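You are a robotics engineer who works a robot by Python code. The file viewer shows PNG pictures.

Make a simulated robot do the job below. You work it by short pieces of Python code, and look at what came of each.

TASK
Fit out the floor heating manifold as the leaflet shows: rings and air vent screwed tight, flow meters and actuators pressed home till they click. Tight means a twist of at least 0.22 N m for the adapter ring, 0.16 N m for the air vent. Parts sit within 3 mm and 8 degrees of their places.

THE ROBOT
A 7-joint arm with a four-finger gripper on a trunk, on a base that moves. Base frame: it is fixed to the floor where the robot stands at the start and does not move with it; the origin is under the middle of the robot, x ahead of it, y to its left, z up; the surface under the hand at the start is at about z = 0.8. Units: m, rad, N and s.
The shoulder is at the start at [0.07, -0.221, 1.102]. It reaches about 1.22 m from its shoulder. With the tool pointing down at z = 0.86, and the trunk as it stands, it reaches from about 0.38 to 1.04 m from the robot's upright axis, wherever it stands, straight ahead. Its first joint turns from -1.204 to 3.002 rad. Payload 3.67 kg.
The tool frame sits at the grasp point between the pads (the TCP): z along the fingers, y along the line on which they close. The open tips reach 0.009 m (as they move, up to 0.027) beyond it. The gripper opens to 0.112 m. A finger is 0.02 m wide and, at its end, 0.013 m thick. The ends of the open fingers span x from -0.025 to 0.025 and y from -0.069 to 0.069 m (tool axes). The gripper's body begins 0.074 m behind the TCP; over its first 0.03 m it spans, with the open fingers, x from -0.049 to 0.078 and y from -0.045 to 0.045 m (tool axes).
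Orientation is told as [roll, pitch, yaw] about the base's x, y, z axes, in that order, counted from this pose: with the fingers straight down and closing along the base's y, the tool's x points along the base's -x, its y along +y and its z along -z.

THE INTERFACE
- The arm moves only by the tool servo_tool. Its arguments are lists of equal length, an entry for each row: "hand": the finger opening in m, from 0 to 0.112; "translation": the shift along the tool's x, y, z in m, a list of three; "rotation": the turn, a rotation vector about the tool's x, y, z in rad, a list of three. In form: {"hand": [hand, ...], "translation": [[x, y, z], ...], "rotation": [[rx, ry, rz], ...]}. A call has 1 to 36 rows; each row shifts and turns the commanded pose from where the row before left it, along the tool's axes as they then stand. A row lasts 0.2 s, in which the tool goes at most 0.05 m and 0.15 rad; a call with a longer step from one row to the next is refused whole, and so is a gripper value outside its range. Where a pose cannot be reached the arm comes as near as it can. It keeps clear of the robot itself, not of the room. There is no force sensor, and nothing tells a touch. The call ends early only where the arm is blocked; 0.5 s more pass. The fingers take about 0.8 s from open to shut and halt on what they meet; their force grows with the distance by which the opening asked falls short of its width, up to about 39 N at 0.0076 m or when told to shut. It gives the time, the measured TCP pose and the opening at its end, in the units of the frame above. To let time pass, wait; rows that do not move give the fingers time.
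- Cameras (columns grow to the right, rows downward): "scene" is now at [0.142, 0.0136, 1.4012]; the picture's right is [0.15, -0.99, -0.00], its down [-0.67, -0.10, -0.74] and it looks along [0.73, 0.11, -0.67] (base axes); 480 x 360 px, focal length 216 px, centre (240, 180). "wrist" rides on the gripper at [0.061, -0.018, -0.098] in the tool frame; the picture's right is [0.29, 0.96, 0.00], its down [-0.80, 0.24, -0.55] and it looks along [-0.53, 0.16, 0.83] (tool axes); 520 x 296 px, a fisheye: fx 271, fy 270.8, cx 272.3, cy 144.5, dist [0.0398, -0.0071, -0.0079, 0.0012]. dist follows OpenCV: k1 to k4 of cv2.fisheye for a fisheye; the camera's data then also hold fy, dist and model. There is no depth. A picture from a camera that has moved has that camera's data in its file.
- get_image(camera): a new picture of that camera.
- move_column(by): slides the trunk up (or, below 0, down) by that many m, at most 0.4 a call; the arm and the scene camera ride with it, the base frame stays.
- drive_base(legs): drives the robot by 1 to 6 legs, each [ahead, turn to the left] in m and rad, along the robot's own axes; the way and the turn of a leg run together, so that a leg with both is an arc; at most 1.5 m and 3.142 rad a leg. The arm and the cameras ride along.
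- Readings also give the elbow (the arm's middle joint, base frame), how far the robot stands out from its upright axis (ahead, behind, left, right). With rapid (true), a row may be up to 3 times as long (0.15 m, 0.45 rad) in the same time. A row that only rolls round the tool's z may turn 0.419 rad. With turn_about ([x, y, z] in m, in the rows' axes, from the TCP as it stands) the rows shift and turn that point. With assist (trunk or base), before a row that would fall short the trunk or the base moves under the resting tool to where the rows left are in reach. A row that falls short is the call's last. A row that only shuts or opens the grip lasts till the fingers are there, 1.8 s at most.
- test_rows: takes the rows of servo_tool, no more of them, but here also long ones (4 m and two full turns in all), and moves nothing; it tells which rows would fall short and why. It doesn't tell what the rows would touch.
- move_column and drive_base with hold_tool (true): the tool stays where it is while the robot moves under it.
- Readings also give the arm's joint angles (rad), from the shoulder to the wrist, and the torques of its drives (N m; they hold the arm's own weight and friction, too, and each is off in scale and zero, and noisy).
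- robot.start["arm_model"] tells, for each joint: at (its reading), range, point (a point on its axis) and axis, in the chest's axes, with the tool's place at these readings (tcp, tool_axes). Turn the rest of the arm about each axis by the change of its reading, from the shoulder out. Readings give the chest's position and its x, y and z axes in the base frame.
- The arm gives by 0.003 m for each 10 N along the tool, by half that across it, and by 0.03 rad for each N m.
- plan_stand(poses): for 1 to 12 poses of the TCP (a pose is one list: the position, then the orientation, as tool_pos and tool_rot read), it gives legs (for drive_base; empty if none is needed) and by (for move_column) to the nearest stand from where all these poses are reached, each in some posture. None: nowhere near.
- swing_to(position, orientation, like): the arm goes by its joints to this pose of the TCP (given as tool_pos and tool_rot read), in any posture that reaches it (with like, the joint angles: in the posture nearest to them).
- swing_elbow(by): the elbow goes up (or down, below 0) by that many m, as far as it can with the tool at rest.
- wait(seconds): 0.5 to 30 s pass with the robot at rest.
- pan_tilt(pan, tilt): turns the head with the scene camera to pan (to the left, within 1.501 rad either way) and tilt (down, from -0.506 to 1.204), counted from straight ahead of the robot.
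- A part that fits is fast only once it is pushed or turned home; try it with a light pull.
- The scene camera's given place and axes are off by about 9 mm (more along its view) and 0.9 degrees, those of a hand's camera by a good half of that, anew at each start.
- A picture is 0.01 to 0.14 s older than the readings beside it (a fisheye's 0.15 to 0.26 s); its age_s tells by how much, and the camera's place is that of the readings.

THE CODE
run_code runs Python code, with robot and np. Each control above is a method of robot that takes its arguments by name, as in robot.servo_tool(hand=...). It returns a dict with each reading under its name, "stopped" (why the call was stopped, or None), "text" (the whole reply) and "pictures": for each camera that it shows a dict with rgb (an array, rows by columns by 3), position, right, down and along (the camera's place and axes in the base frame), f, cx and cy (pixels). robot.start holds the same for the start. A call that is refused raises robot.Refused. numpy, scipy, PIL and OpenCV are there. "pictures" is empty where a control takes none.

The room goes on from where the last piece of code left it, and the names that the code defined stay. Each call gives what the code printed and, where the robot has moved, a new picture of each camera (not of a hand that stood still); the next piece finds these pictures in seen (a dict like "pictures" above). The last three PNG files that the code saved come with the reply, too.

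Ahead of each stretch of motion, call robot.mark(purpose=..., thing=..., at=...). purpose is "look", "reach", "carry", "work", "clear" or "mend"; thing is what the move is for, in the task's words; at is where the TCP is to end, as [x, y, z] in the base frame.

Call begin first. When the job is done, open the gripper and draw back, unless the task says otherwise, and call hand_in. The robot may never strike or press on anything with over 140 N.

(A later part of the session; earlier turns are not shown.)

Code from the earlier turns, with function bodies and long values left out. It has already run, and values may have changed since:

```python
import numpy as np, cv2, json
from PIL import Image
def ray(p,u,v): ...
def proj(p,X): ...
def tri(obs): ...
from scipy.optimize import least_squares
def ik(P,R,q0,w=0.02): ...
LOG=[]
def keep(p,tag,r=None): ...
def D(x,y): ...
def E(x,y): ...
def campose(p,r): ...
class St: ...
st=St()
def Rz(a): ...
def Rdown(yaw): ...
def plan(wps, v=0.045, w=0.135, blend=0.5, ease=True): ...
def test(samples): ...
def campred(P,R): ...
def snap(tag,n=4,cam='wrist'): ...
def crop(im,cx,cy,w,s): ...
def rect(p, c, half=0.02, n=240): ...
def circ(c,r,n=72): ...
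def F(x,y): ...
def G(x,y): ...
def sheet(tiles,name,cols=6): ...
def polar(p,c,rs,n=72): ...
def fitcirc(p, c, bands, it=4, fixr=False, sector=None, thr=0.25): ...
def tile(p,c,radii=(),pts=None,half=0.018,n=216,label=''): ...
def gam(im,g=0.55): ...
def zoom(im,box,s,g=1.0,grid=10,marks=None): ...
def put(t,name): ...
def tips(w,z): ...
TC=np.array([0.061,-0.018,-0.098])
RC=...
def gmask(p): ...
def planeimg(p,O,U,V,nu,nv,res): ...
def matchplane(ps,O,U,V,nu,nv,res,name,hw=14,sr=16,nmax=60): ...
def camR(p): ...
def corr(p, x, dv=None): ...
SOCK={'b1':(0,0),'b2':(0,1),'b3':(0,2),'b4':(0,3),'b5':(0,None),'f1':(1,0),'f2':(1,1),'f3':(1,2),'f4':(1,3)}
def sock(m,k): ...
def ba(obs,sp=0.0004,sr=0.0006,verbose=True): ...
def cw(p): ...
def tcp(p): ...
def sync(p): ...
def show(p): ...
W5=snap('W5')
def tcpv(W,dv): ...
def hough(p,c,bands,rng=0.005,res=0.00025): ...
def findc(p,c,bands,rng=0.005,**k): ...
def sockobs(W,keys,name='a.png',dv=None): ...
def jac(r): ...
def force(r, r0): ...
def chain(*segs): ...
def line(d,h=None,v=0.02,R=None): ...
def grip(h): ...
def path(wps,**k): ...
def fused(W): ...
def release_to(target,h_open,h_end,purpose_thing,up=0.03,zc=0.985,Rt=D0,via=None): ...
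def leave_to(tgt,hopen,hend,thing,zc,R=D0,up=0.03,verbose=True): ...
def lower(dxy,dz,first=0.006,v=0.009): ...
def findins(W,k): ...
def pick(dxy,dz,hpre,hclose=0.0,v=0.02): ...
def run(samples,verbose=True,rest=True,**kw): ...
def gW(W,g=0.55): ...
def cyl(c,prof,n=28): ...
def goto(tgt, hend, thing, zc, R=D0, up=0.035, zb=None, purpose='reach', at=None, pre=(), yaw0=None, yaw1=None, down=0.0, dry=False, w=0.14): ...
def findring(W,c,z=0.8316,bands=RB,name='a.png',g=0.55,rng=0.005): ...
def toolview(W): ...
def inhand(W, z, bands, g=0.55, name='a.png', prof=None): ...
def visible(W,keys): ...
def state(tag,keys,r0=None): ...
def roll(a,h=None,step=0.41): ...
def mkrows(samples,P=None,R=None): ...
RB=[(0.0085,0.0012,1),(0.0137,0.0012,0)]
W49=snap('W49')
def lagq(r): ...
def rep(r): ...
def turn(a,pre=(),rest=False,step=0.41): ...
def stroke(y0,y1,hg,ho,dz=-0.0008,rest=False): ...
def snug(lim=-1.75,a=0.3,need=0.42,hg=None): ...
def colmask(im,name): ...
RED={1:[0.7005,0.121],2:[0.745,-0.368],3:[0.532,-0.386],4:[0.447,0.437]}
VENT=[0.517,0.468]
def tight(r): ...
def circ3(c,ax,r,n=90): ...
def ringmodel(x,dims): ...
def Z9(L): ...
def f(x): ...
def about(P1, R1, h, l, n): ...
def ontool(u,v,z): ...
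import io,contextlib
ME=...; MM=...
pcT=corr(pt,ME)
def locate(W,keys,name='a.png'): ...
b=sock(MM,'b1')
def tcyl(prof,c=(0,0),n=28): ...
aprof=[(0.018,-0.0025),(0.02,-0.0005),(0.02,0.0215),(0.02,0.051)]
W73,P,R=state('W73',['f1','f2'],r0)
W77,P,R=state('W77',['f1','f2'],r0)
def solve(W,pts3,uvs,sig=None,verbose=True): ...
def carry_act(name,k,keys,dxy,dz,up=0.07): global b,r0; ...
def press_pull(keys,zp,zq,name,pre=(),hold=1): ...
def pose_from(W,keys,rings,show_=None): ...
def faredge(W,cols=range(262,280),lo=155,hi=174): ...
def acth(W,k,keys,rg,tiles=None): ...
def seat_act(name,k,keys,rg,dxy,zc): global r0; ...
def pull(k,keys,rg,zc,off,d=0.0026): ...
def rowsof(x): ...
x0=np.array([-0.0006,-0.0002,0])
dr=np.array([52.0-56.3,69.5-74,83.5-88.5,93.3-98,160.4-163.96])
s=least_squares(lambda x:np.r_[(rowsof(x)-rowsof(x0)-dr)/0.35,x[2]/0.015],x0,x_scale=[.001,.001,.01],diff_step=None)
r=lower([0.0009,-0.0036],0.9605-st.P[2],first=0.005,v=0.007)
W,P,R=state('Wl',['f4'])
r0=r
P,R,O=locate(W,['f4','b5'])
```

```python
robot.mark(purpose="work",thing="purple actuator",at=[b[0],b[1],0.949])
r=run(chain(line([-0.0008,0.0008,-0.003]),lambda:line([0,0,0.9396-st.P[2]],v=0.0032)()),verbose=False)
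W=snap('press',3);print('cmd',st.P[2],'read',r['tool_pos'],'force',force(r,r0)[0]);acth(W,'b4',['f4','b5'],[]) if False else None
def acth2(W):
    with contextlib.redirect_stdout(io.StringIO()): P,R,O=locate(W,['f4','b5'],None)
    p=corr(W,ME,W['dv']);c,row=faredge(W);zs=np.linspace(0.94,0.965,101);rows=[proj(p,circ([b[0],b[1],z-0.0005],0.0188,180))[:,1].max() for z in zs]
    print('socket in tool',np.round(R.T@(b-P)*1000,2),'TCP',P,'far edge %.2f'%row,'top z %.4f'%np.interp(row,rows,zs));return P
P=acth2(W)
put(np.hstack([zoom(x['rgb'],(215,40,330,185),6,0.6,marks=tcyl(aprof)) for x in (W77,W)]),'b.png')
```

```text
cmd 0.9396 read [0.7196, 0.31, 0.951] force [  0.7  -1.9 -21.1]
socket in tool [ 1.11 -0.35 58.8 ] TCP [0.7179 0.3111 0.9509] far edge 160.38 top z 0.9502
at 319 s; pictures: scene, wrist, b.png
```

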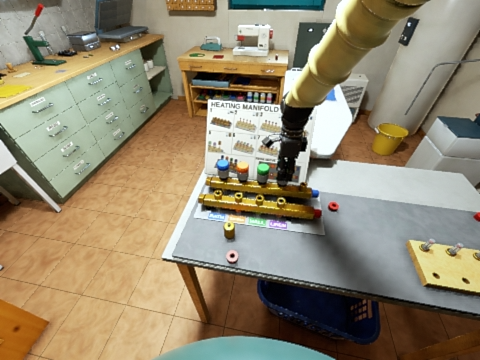

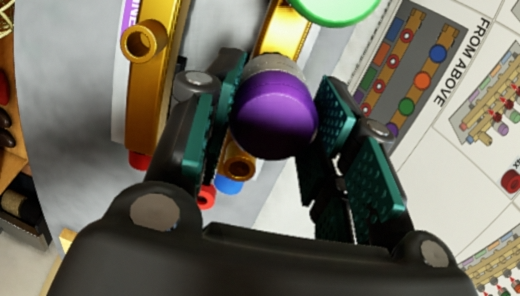

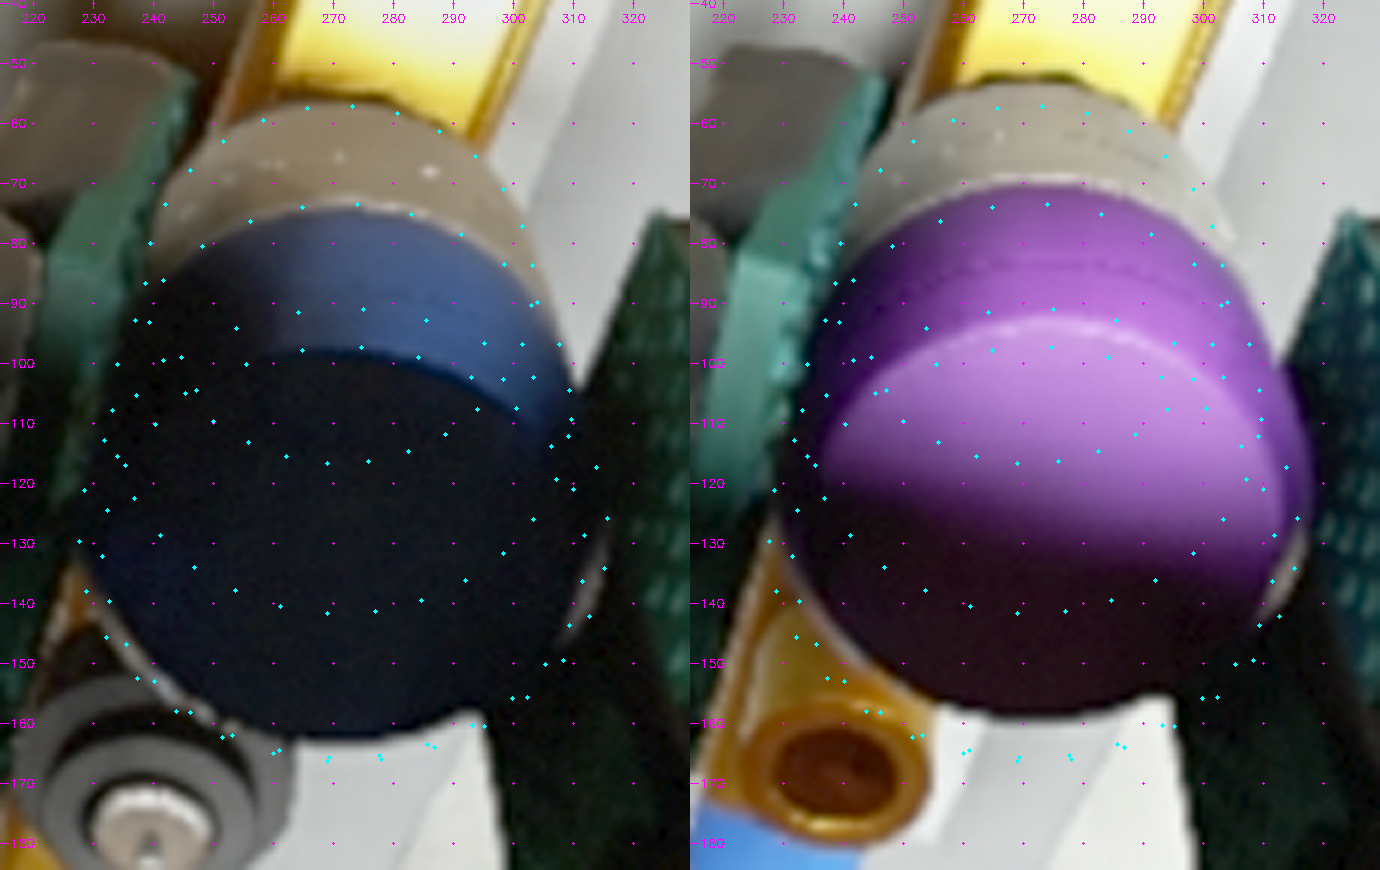

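```python
zc=0.9509;off=0.0007
r=run(chain(lambda:line([0,0,zc-off-0.0008-st.P[2]],v=0.0042)(),line([0,0,0.0034],v=0.0018)),verbose=False)
W=snap('pull',3);print('cmd',st.P[2],'read',r['tool_pos'],'force',force(r,r0)[0]);P=acth2(W)
```

```text
cmd 0.9527999999999999 read [0.7197, 0.31, 0.951] force [ 0.7 -4.   3.5]
socket in tool [ 1.11 -0.32 58.86] TCP [0.7179 0.3111 0.951 ] far edge 160.37 top z 0.9503
at 320 s; pictures: scene, wrist
```

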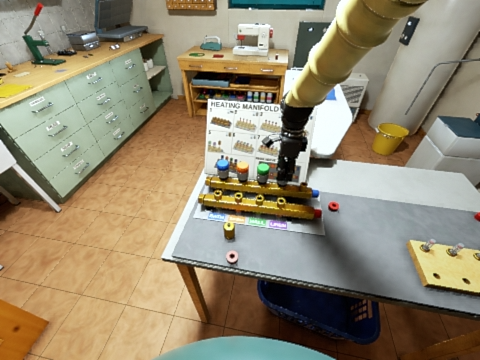

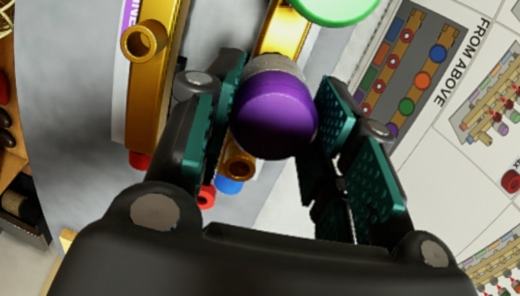

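```python
r=run(chain(line([0,0.0003,0.001])),verbose=False)
W=snap('pull',3);print('cmd',st.P[2],'read',r['tool_pos'],'force',force(r,r0)[0]);P=acth2(W)
# study the air vent and the fingers' outline meanwhile
tiles=[]
Wv=[w for w in LOG if w['tag'] in('W58','W68','W72','W73','W63','W40','W42','W37')]
for w in Wv:
    uv=proj(cw(w),[VENT+[0.835]])[0];u,v=int(uv[0]),int(uv[1]);print(w['tag'],uv)
    if 20<u<500 and -10<v<290:
        x0=int(np.clip(u-35,0,450));y0=int(np.clip(v-35,0,226));tiles.append(zoom(w['rgb'],(x0,y0,x0+70,y0+70),6,0.7,marks=proj(cw(w),cyl(VENT,[(0.0165,0.856),(0.0165,0.81)],20))))
sheet(tiles,'a.png',4)
```

```text
cmd 0.9537999999999999 read [0.7197, 0.31, 0.9511] force [-1.  -5.2  6.2]
socket in tool [ 1.1  -0.33 58.94] TCP [0.7179 0.3111 0.9511] far edge 160.37 top z 0.9503
W37 [515.6797 120.49  ]
W40 [456.929  197.4093]
W42 [440.8985 210.5053]
W58 [103.2172 -17.5391]
W63 [270.8928 184.3803]
W68 [36.9297 70.2537]
W72 [75.9051 50.9287]
W73 [62.6051 58.1233]
at 321 s; pictures: scene, wrist, a.png
```

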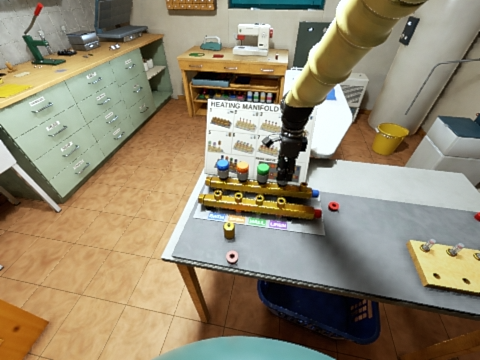

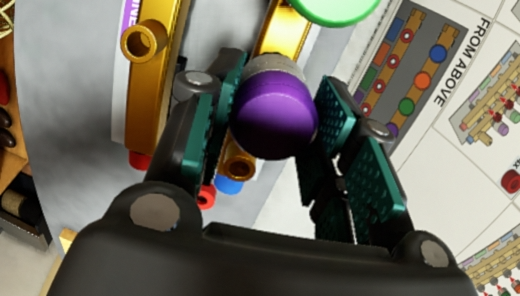

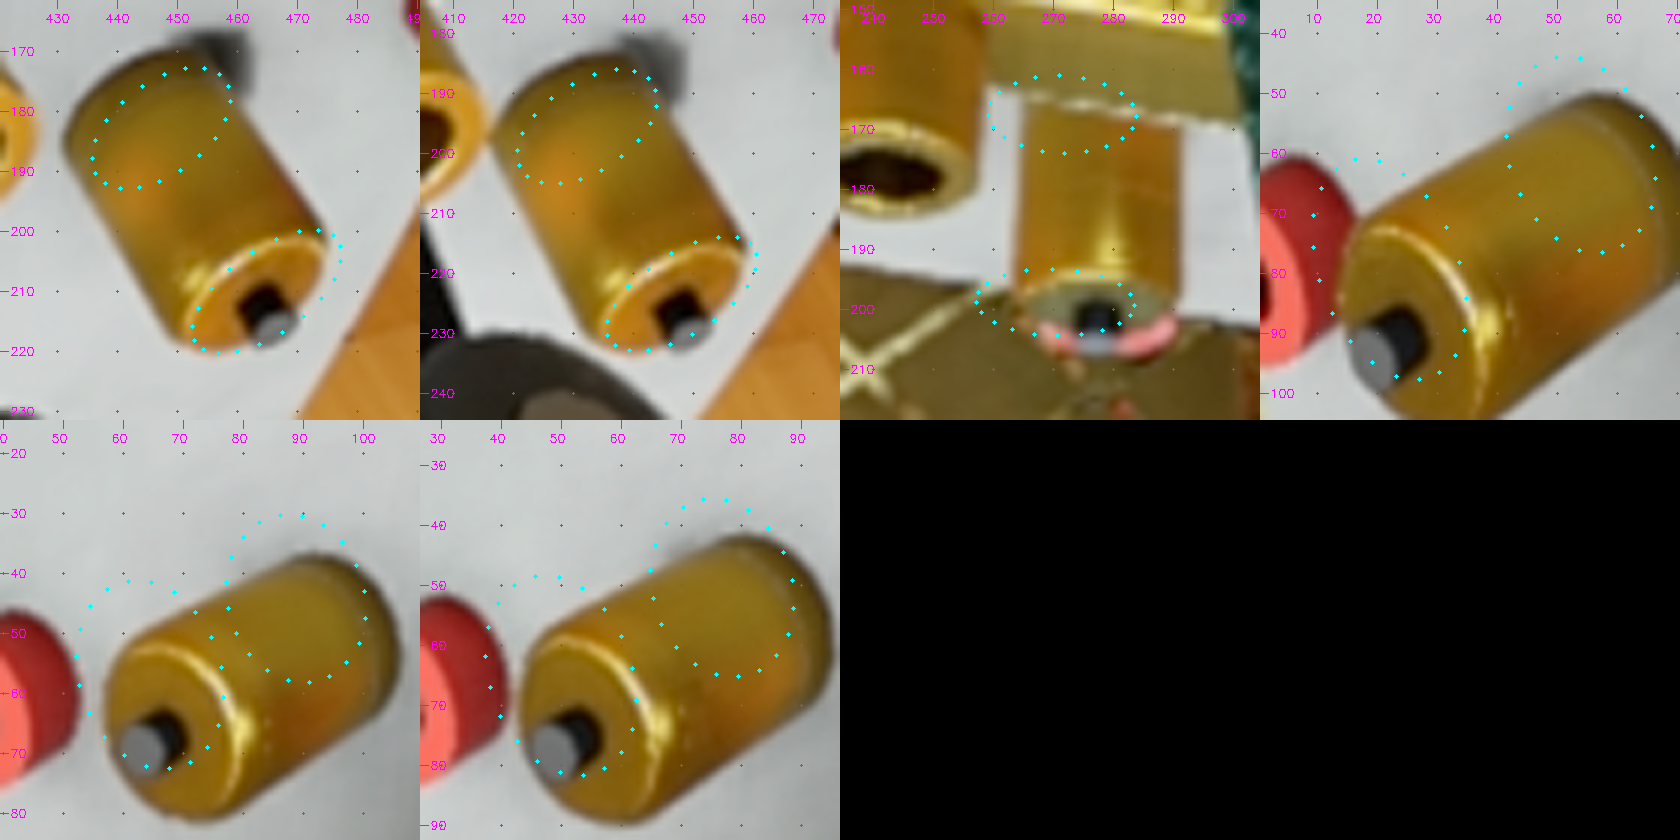

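```python
Wd={w['tag']:w for w in LOG}
def cv_(w): return corr(w,ME,w['dv']) if 'dv' in w else fused(w)[0]
print('cap top',tri([(cv_(Wd[t]),*uv) for t,uv in [('W40',(465.7,216)),('W42',(448.7,230)),('W63',(277.3,205.8)),('W68',(19,94.5)),('W72',(63.3,69.7)),('W73',(49,77))]]))
c=tri([(cv_(Wd[t]),*uv) for t,uv in [('W40',(465.7,216)),('W42',(448.7,230)),('W63',(277.3,205.8)),('W68',(19,94.5)),('W72',(63.3,69.7)),('W73',(49,77))]])[0];VENT=list(c[:2])
tiles=[]
for t,x0,y0 in [('W40',420,160),('W72',45,25),('W73',35,30)]:
    w=Wd[t];tiles.append(zoom(w['rgb'],(x0,y0,x0+70,y0+70),7,0.7,marks=proj(cv_(w),cyl(VENT,[(0.016,0.858),(0.017,0.81)],20))))
sheet(tiles,'a.png',3)
w=W49
def onx(u,v,x):
    d=ray(pcT,u,v);o=pcT['position'];return o+d*(x-o[0])/d[0]
gridpts=np.array([[0.025,y,z] for y in np.arange(-0.06,0.061,0.01) for z in (0.026,0.016,0.006,-0.004,-0.014,-0.024)])
put(zoom(w['rgb'],(160,35,420,200),6,0.5,marks=proj(pcT,gridpts)),'b.png')
print(w['grip'],onx(203,80,0.026),onx(372,128,0.026))
put(zoom(W5['rgb'],(160,35,420,200),6,0.5,marks=proj(pcT,gridpts)),'c.png')
```

```text
cap top (array([0.5262, 0.4619, 0.8678]), [[0.5, 0.1], [0.4, 0.0], [-0.2, 0.2], [0.7, 0.9], [0.5, -1.0], [0.3, 0.1]])
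0.0338 [ 0.026  -0.0313 -0.023 ] [ 0.026   0.0298 -0.0244]
at 321 s; pictures: a.png, b.png, c.png
```

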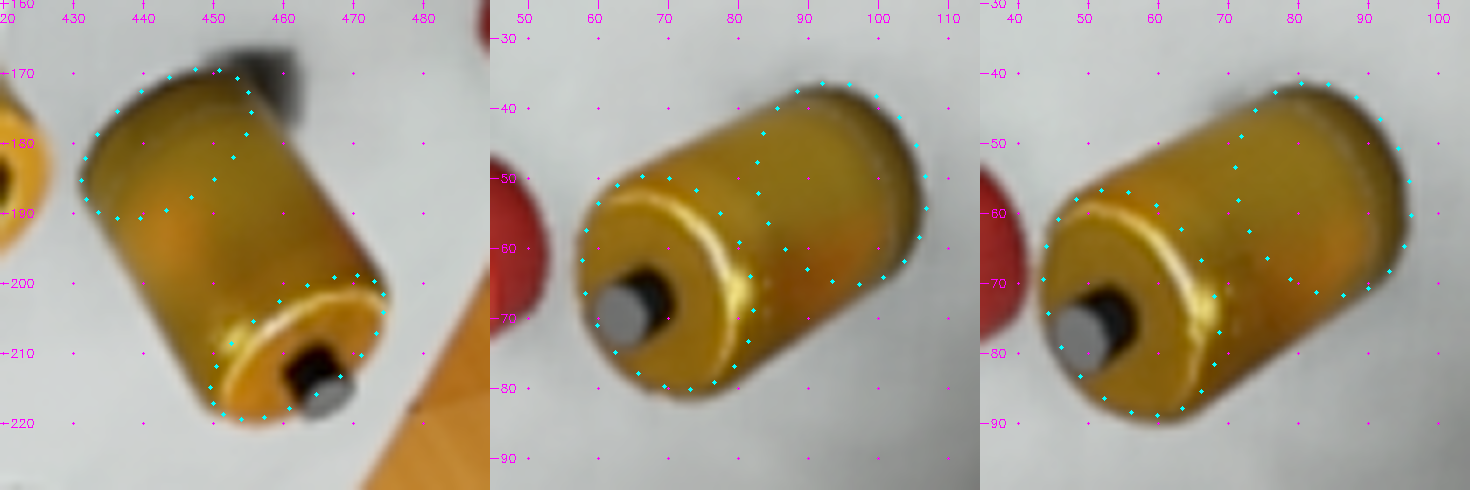

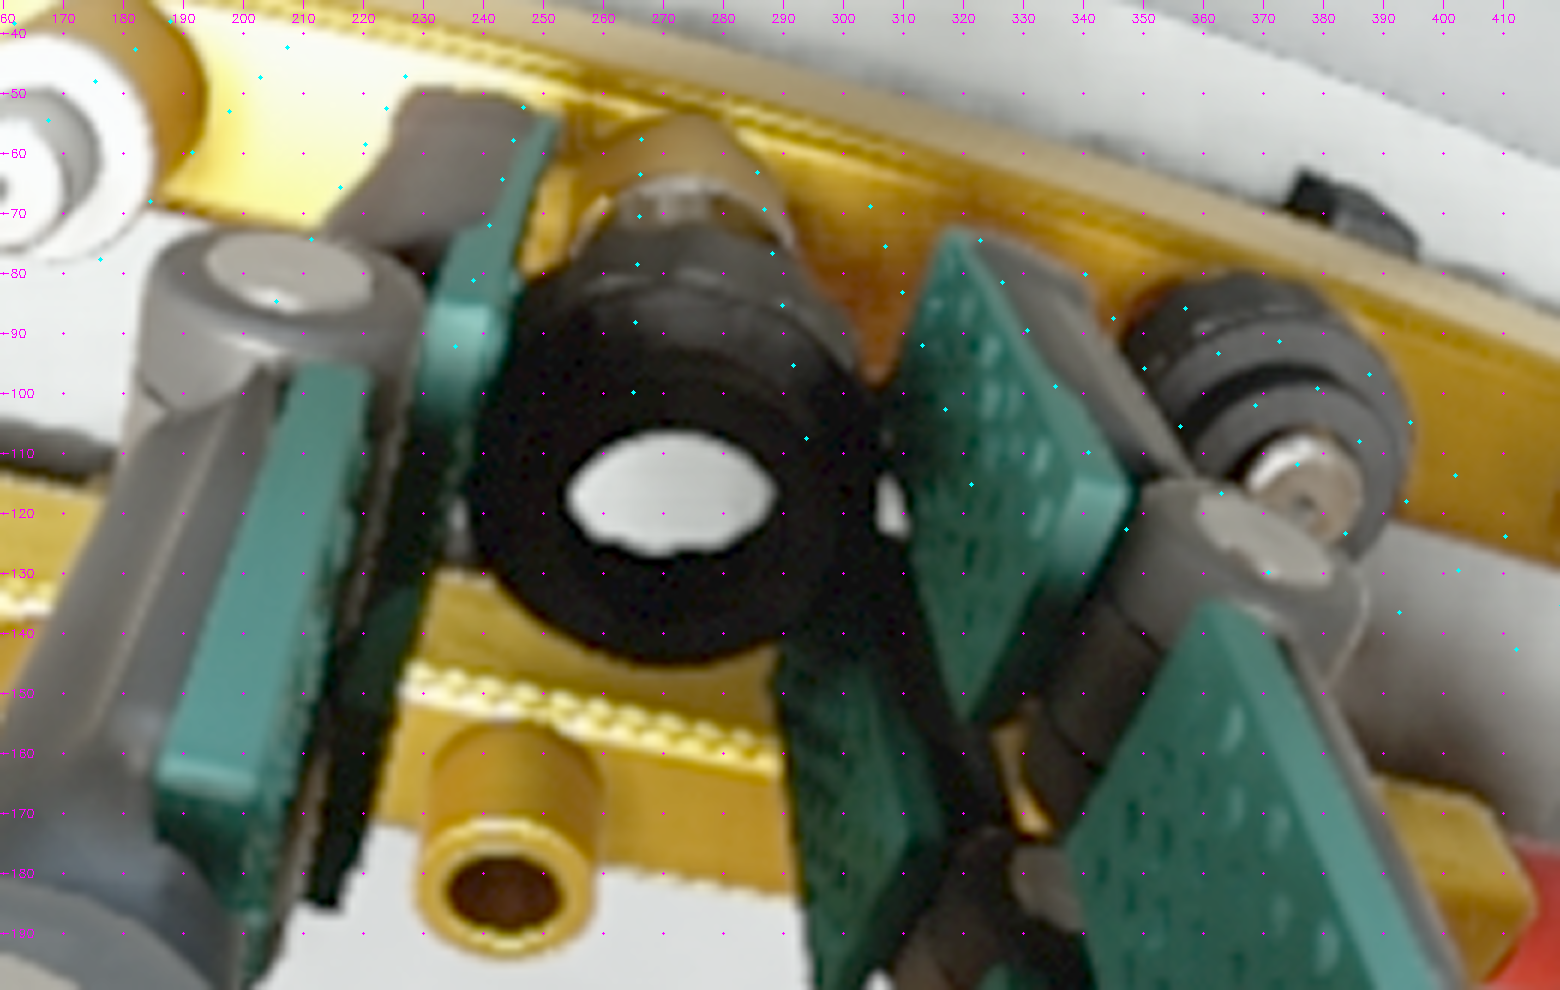

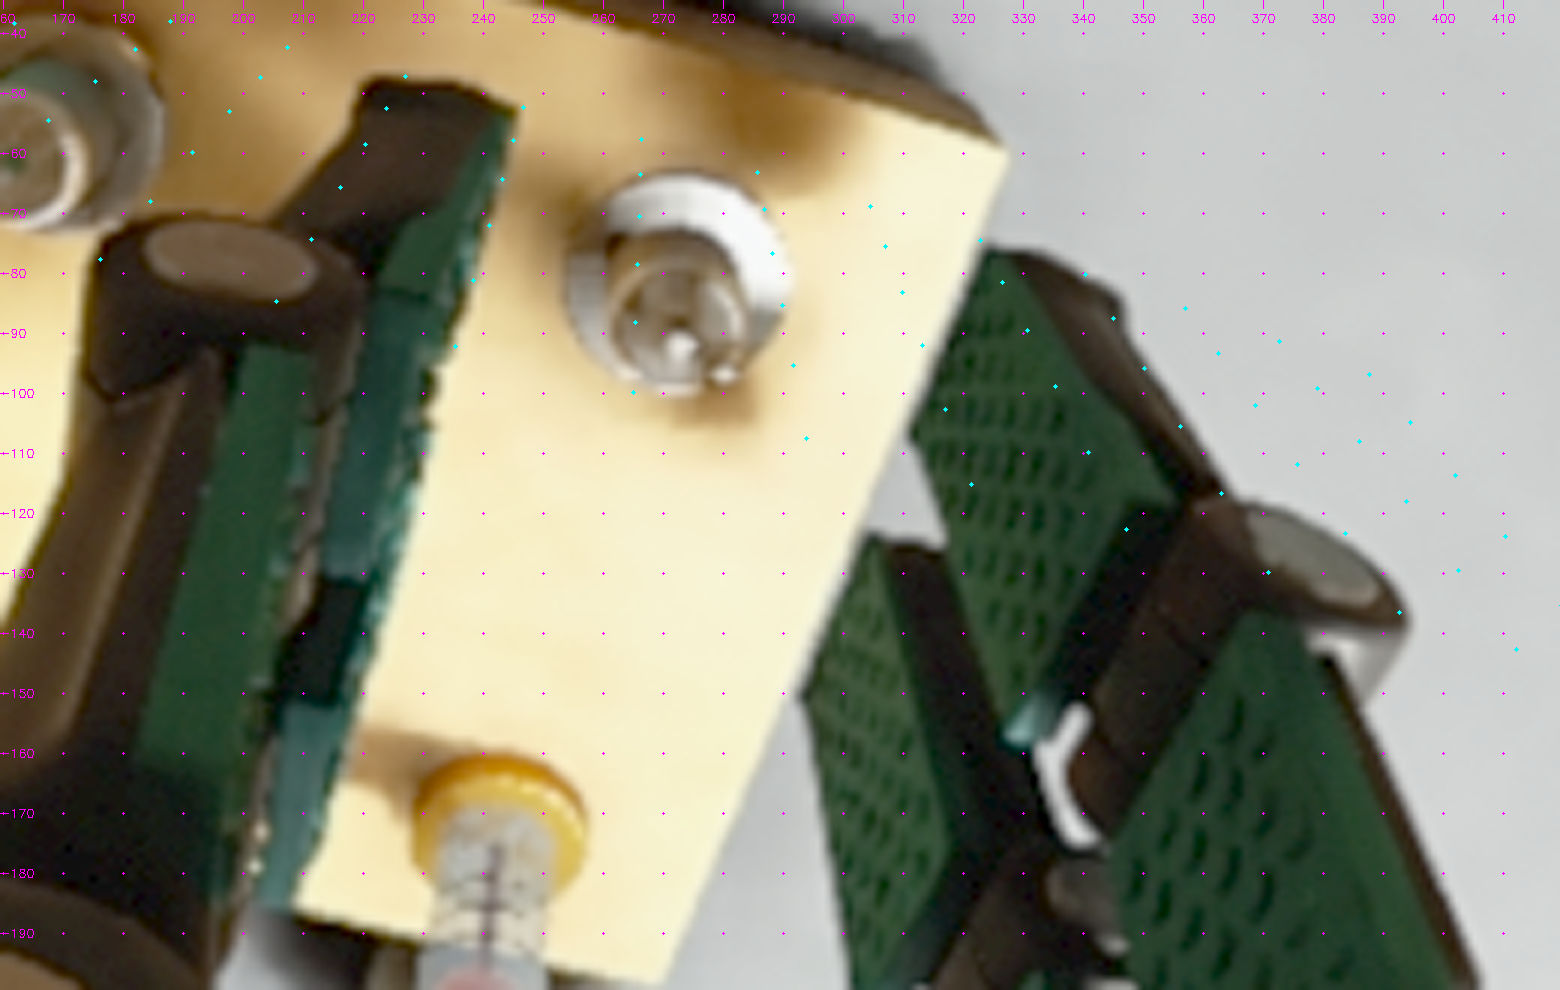

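```python
import inspect
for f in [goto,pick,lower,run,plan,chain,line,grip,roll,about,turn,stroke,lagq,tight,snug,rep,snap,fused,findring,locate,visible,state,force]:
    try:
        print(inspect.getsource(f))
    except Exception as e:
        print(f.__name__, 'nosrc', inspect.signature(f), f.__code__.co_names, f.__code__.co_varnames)
print(st.P,st.yaw,st.h)
```

```text
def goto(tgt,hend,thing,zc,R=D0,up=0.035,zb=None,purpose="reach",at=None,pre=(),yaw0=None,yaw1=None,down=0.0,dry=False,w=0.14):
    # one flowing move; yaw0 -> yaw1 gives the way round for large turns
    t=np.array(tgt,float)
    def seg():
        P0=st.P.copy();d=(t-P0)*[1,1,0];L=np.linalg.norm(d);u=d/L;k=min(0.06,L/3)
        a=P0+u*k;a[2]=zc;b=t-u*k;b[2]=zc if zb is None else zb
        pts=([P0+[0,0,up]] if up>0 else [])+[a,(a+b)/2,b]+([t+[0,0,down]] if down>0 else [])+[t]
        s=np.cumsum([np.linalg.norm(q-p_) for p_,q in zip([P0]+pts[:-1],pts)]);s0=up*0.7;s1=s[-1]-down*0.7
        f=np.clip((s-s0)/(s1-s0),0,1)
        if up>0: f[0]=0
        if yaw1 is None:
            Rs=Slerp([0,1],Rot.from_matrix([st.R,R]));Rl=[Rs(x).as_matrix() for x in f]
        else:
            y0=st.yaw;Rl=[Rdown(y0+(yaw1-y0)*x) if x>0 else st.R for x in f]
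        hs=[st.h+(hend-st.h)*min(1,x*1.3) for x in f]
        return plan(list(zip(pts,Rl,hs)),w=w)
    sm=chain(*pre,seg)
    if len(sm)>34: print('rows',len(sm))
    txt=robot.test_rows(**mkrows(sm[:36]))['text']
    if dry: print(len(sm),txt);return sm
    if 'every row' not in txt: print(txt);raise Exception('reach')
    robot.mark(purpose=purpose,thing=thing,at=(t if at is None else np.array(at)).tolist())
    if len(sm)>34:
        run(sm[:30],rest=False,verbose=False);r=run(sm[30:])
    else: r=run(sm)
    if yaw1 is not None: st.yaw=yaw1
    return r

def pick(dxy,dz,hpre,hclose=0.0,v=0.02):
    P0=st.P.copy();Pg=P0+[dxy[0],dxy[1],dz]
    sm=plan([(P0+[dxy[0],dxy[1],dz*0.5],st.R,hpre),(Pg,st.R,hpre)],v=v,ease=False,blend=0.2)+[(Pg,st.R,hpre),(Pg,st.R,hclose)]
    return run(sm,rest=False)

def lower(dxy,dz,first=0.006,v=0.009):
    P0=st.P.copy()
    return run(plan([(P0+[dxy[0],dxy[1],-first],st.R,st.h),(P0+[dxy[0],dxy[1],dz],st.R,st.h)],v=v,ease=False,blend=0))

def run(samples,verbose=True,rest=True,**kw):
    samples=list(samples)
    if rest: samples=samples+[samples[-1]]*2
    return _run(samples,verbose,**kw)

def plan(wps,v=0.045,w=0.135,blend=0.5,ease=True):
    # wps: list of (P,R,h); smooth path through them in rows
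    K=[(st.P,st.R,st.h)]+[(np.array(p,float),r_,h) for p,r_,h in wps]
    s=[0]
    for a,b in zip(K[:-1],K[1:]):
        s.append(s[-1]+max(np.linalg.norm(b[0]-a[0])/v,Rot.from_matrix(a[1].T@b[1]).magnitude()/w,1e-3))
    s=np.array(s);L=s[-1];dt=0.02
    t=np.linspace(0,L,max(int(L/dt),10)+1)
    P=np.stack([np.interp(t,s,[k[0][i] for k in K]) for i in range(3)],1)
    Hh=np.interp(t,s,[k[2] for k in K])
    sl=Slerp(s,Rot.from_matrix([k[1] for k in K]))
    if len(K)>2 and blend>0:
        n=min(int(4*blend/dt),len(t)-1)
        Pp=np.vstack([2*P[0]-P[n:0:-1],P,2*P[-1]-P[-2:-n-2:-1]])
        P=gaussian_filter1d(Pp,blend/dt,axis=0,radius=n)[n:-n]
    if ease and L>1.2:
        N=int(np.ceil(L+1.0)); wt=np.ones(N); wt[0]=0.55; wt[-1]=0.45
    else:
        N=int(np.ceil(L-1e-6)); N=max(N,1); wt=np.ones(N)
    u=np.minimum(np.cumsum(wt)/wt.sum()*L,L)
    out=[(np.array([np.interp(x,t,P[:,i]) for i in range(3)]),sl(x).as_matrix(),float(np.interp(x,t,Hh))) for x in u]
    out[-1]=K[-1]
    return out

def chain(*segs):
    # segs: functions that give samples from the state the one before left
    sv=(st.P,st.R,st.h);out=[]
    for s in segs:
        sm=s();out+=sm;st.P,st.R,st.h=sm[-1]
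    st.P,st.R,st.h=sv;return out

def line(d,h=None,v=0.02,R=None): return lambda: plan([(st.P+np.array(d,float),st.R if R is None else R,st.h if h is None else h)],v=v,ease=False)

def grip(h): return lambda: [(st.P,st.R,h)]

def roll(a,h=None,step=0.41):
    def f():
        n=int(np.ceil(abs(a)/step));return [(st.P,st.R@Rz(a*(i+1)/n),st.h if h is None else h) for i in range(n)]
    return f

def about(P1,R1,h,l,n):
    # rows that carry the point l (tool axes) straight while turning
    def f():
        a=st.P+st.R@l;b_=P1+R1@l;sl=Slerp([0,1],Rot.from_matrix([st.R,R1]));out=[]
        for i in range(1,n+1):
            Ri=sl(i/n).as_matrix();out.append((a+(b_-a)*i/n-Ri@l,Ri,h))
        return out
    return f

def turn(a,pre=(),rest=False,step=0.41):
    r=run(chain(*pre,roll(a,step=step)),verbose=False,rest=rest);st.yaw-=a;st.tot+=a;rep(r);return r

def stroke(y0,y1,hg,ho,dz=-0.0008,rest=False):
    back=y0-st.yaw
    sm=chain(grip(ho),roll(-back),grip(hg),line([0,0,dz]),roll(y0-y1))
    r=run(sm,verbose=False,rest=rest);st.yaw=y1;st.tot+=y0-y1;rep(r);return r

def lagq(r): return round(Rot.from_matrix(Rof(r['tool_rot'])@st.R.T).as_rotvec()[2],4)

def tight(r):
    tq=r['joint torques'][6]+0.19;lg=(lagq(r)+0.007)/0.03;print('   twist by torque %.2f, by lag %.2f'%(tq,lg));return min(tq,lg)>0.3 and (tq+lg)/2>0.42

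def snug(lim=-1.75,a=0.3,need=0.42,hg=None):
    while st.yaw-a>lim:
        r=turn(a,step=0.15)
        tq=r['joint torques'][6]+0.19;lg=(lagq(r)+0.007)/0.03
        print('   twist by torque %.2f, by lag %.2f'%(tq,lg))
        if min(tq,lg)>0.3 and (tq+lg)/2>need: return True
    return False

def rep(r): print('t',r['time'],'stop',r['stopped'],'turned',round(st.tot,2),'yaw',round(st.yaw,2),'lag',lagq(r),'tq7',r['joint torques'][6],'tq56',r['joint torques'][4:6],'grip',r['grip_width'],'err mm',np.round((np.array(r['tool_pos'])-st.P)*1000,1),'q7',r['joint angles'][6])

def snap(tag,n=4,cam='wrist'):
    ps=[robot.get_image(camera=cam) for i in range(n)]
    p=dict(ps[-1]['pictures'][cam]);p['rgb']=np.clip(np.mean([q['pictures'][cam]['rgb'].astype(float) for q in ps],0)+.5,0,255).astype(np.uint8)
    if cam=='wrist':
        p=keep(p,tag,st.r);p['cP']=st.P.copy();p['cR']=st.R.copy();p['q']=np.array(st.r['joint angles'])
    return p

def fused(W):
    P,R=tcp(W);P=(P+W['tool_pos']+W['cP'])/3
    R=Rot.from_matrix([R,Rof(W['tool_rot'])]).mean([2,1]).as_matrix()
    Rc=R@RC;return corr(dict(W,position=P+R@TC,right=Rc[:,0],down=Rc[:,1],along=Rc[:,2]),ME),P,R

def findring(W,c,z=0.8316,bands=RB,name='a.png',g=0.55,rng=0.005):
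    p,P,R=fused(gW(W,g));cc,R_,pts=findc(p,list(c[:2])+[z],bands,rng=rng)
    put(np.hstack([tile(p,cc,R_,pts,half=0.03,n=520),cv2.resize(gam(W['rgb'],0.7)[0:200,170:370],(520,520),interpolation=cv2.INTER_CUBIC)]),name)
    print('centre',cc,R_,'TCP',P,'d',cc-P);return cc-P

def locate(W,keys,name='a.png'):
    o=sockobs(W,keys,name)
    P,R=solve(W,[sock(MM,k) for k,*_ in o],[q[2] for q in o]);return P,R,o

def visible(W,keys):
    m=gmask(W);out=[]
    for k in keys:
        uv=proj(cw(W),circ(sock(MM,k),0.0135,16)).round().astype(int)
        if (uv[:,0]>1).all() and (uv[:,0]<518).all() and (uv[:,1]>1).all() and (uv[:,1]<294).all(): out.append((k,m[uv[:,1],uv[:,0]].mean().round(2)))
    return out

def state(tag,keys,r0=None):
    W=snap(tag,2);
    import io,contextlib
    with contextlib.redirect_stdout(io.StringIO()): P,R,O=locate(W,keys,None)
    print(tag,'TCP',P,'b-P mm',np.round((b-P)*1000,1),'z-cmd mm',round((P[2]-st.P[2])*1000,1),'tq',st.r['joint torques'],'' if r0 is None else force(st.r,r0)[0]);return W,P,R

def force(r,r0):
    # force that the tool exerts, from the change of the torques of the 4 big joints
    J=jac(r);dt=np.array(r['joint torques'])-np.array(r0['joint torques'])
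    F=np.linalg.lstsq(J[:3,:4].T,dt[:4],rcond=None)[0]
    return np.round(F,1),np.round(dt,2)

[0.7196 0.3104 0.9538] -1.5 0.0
at 321 s; pictures: none, as the robot has not moved
```

```python
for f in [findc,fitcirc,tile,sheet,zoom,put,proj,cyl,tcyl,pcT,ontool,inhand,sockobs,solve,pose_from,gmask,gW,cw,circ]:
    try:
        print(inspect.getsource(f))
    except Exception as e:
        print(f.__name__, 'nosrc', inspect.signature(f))
S=snap('s',4,'scene')
from PIL import Image
Image.fromarray(S['rgb']).resize((1440,1080),Image.BICUBIC).save('s.png')
import os;print(os.getcwd(),sorted(os.listdir('.')))
print(RB, RED, VENT, sock(MM,'b5'))
```

```text
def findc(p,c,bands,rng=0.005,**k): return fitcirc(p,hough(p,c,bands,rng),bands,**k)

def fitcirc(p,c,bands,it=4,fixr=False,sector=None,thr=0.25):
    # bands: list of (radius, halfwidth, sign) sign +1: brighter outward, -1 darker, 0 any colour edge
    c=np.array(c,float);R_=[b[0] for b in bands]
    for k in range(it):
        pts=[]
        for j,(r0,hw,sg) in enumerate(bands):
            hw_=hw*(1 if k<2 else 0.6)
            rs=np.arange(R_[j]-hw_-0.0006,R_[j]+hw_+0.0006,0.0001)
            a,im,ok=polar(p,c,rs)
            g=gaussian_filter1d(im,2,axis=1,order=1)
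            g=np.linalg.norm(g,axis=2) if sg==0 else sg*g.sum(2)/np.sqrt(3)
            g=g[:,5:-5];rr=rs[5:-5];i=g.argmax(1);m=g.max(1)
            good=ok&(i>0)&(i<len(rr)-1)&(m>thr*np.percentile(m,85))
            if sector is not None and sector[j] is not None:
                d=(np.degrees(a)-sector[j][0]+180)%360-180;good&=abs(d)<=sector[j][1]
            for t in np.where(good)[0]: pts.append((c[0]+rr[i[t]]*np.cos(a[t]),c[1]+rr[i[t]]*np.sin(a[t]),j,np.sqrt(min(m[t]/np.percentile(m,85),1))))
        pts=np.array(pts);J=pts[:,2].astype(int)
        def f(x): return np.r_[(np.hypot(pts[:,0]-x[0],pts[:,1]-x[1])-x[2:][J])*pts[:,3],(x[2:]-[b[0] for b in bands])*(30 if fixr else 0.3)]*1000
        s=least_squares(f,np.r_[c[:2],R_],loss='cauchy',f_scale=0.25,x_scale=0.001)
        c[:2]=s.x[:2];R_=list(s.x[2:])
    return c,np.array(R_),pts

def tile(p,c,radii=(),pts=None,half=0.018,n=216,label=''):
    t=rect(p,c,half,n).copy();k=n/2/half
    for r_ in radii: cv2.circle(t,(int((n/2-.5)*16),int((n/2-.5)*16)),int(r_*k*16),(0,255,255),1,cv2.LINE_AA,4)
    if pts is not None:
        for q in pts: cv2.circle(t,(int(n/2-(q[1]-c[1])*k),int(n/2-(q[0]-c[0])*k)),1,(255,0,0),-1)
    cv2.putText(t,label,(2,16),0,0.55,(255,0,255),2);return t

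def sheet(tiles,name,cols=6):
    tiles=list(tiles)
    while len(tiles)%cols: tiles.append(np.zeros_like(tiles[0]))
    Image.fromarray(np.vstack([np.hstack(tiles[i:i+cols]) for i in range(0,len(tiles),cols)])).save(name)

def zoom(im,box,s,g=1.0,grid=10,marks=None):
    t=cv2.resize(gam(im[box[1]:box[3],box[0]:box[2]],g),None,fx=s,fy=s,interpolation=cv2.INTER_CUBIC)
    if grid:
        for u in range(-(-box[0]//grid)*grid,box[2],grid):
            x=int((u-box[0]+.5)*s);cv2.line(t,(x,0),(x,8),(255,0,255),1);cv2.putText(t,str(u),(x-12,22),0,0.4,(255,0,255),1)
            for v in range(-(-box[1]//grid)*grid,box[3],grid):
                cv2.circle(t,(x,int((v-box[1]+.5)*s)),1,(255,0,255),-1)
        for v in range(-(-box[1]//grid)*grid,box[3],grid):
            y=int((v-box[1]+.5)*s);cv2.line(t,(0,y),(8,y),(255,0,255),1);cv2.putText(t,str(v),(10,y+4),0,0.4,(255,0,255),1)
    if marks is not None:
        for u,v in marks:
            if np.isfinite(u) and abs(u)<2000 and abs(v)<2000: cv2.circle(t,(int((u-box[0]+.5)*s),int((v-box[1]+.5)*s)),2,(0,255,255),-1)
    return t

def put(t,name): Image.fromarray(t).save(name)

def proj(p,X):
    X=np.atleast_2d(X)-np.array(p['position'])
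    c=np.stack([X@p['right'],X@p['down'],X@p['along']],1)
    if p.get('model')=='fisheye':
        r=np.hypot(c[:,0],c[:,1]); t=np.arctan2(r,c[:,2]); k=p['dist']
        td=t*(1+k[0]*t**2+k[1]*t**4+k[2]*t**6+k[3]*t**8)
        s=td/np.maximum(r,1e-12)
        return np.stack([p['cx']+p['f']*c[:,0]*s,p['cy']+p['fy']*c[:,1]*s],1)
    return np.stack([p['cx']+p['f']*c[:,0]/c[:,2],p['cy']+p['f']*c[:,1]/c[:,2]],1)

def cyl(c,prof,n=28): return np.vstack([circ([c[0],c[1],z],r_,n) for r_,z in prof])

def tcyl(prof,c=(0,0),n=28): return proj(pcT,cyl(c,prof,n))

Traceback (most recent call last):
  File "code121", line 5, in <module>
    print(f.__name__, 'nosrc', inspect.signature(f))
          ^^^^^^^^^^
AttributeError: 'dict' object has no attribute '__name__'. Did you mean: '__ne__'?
at 321 s; pictures: none, as the robot has not moved
```

```python
S=snap('s',4,'scene')
from PIL import Image
Image.fromarray(S['rgb']).resize((1440,1080),Image.BICUBIC).save('s.png')
import os;print(os.getcwd(),sorted(os.listdir('.')))
print(RB, RED, VENT, sock(MM,'b5'))
```

```text
/workdir/runs/start0 ['.link', '.mark', '.new', '.shown', 'a.png', 'b.png', 'c.png', 'now.json', 'pics', 'printed.txt', 's.png']
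[(0.0085, 0.0012, 1), (0.0137, 0.0012, 0)] {1: [0.7005, 0.121], 2: [0.745, -0.368], 3: [0.532, -0.386], 4: [0.447, 0.437]} [np.float64(0.5262473161513946), np.float64(0.4618782947713936)] [0.7197 0.2373 0.8921]
at 321 s; pictures: s.png
```

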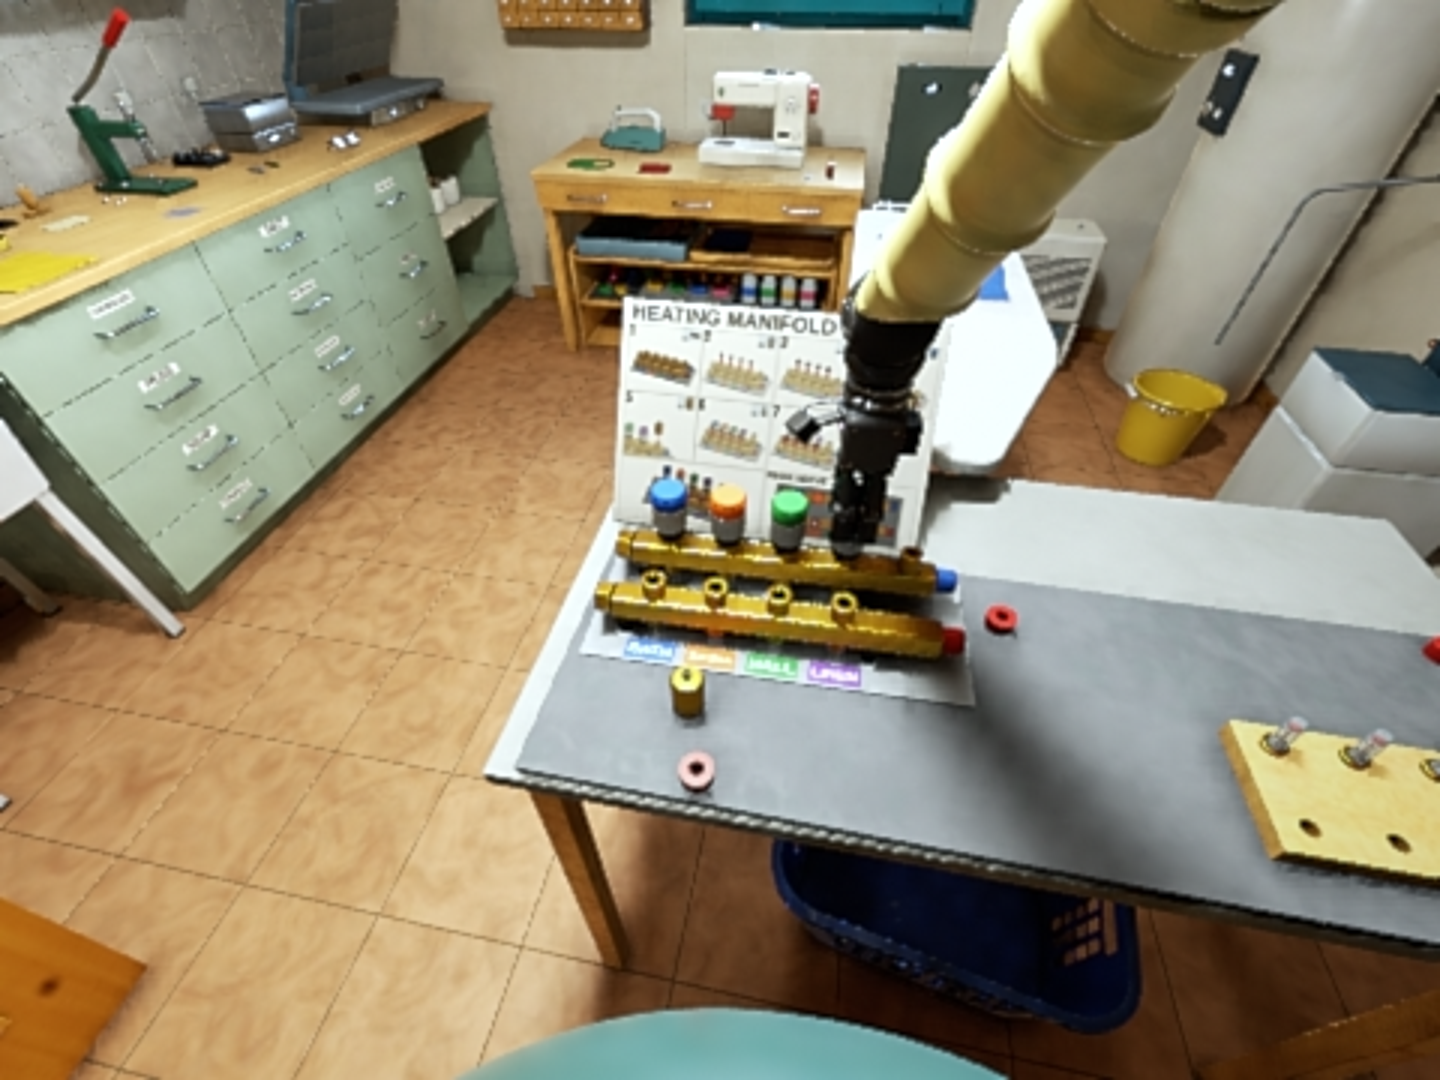

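```python
W=snap('w',3)
p=cw(W)
mk=np.vstack([proj(p,circ(sock(MM,k),0.0127,24)) for k in ['b5','f4','f3']])
put(zoom(W['rgb'],(0,0,520,296),3,0.7,grid=0,marks=mk),'a.png')
m=gmask(W)
def simcam(P,yaw):
    R=Rdown(yaw);Rc=R@RC
    return corr(dict(W,position=np.array(P)+R@TC,right=Rc[:,0],down=Rc[:,1],along=Rc[:,2]),ME)
b5=sock(MM,'b5')
for yaw in [0,0.8,1.57,2.0,2.4,2.8,3.14,3.5,3.9]:
    c=simcam([b5[0],b5[1],0.96],yaw);o=[]
    for k in ['f1','f2','f3','f4']:
        uv=proj(c,sock(MM,k))[0]
        if 10<uv[0]<510 and 10<uv[1]<286: o.append((k,uv.round(),m[int(uv[1]),int(uv[0])]))
    print(yaw,o)
print(st.r['joint angles'])
```

```text
0 [('f3', array([488.,  33.]), np.True_)]
0.8 [('f1', array([438., 242.]), np.False_), ('f2', array([435., 212.]), np.True_), ('f3', array([430., 171.]), np.True_), ('f4', array([418., 112.]), np.True_)]
1.57 [('f2', array([296., 265.]), np.False_), ('f3', array([317., 232.]), np.False_), ('f4', array([346., 184.]), np.False_)]
2.0 [('f1', array([188., 279.]), np.False_), ('f2', array([213., 261.]), np.False_), ('f3', array([248., 236.]), np.False_), ('f4', array([294., 201.]), np.True_)]
2.4 [('f1', array([106., 245.]), np.False_), ('f2', array([140., 235.]), np.False_), ('f3', array([184., 220.]), np.False_), ('f4', array([242., 200.]), np.True_)]
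2.8 [('f1', array([ 34., 186.]), np.True_), ('f2', array([ 74., 186.]), np.True_), ('f3', array([126., 186.]), np.False_), ('f4', array([193., 184.]), np.False_)]
3.14 [('f2', array([ 30., 125.]), np.True_), ('f3', array([ 85., 141.]), np.False_), ('f4', array([157., 158.]), np.False_)]
3.5 [('f3', array([58., 77.]), np.True_), ('f4', array([126., 119.]), np.False_)]
3.9 [('f4', array([109.,  63.]), np.True_)]
[2.569, -0.115, 0.236, 1.861, -0.049, -0.686, 1.848]
at 321 s; pictures: a.png
```

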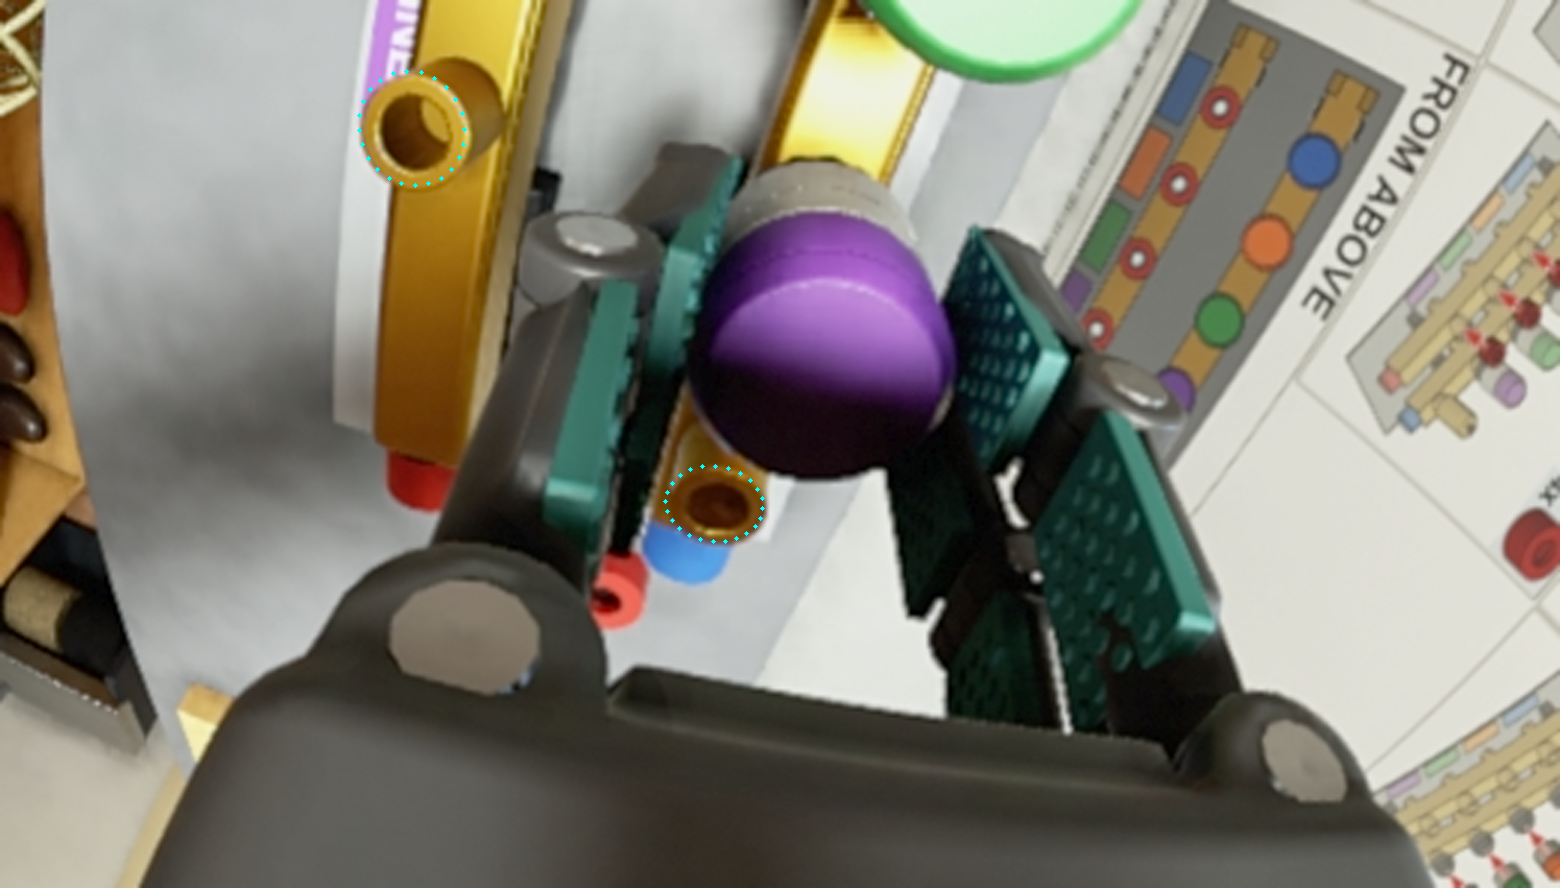

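```python
P,R,o=locate(W,['f4','b5'],'b.png')
robot.mark(purpose="clear",thing="purple actuator",at=(st.P+[0,0,0.04]).tolist())
r=run(chain(grip(0.056)),rest=False)
r=goto([VENT[0],VENT[1],0.905],0.056,"air vent",0.997,up=0.04,zb=0.965,yaw1=1.0,down=0.025,at=[VENT[0],VENT[1],0.866])
W=snap('vent_h',3)
p,P,R=fused(W)
mk=proj(p,cyl(VENT,[(0.017,0.810),(0.017,0.858),(0.004,0.868)]))
put(zoom(W['rgb'],(170,0,370,200),5,0.7,marks=mk),'a.png')
```

```text
f4 [ 1.0103 -0.5421  0.    ] [0.0086 0.0129]
b5 [ 1.1657 -0.4049  0.    ] [0.0082 0.0129]
dv [-0.8748  0.3673  0.1108  0.5432  0.1586 -1.4337] res [ 0.02 -0.03 -0.09 -0.04] TCP [0.7179 0.3111 0.9511] rpy [ 0.0112  0.0053 -1.4987]
t 321.8 stop None cmd [0.7196 0.3104 0.9538] meas-cmd mm [ 0.1 -1.3  2. ] rot [-0.0038 -0.0023  0.001 ] grip 0.0558 q [2.571, -0.12, 0.234, 1.854, -0.049, -0.705, 1.852]
t 326.3 stop None cmd [0.5262 0.4619 0.905 ] meas-cmd mm [-0.6  0.7  1.2] rot [ 0.0001 -0.0036 -0.001 ] grip 0.0556 q [2.428, 0.028, 0.81, 2.112, -0.864, -0.703, 0.442]
at 326 s; pictures: scene, wrist, b.png, a.png
```

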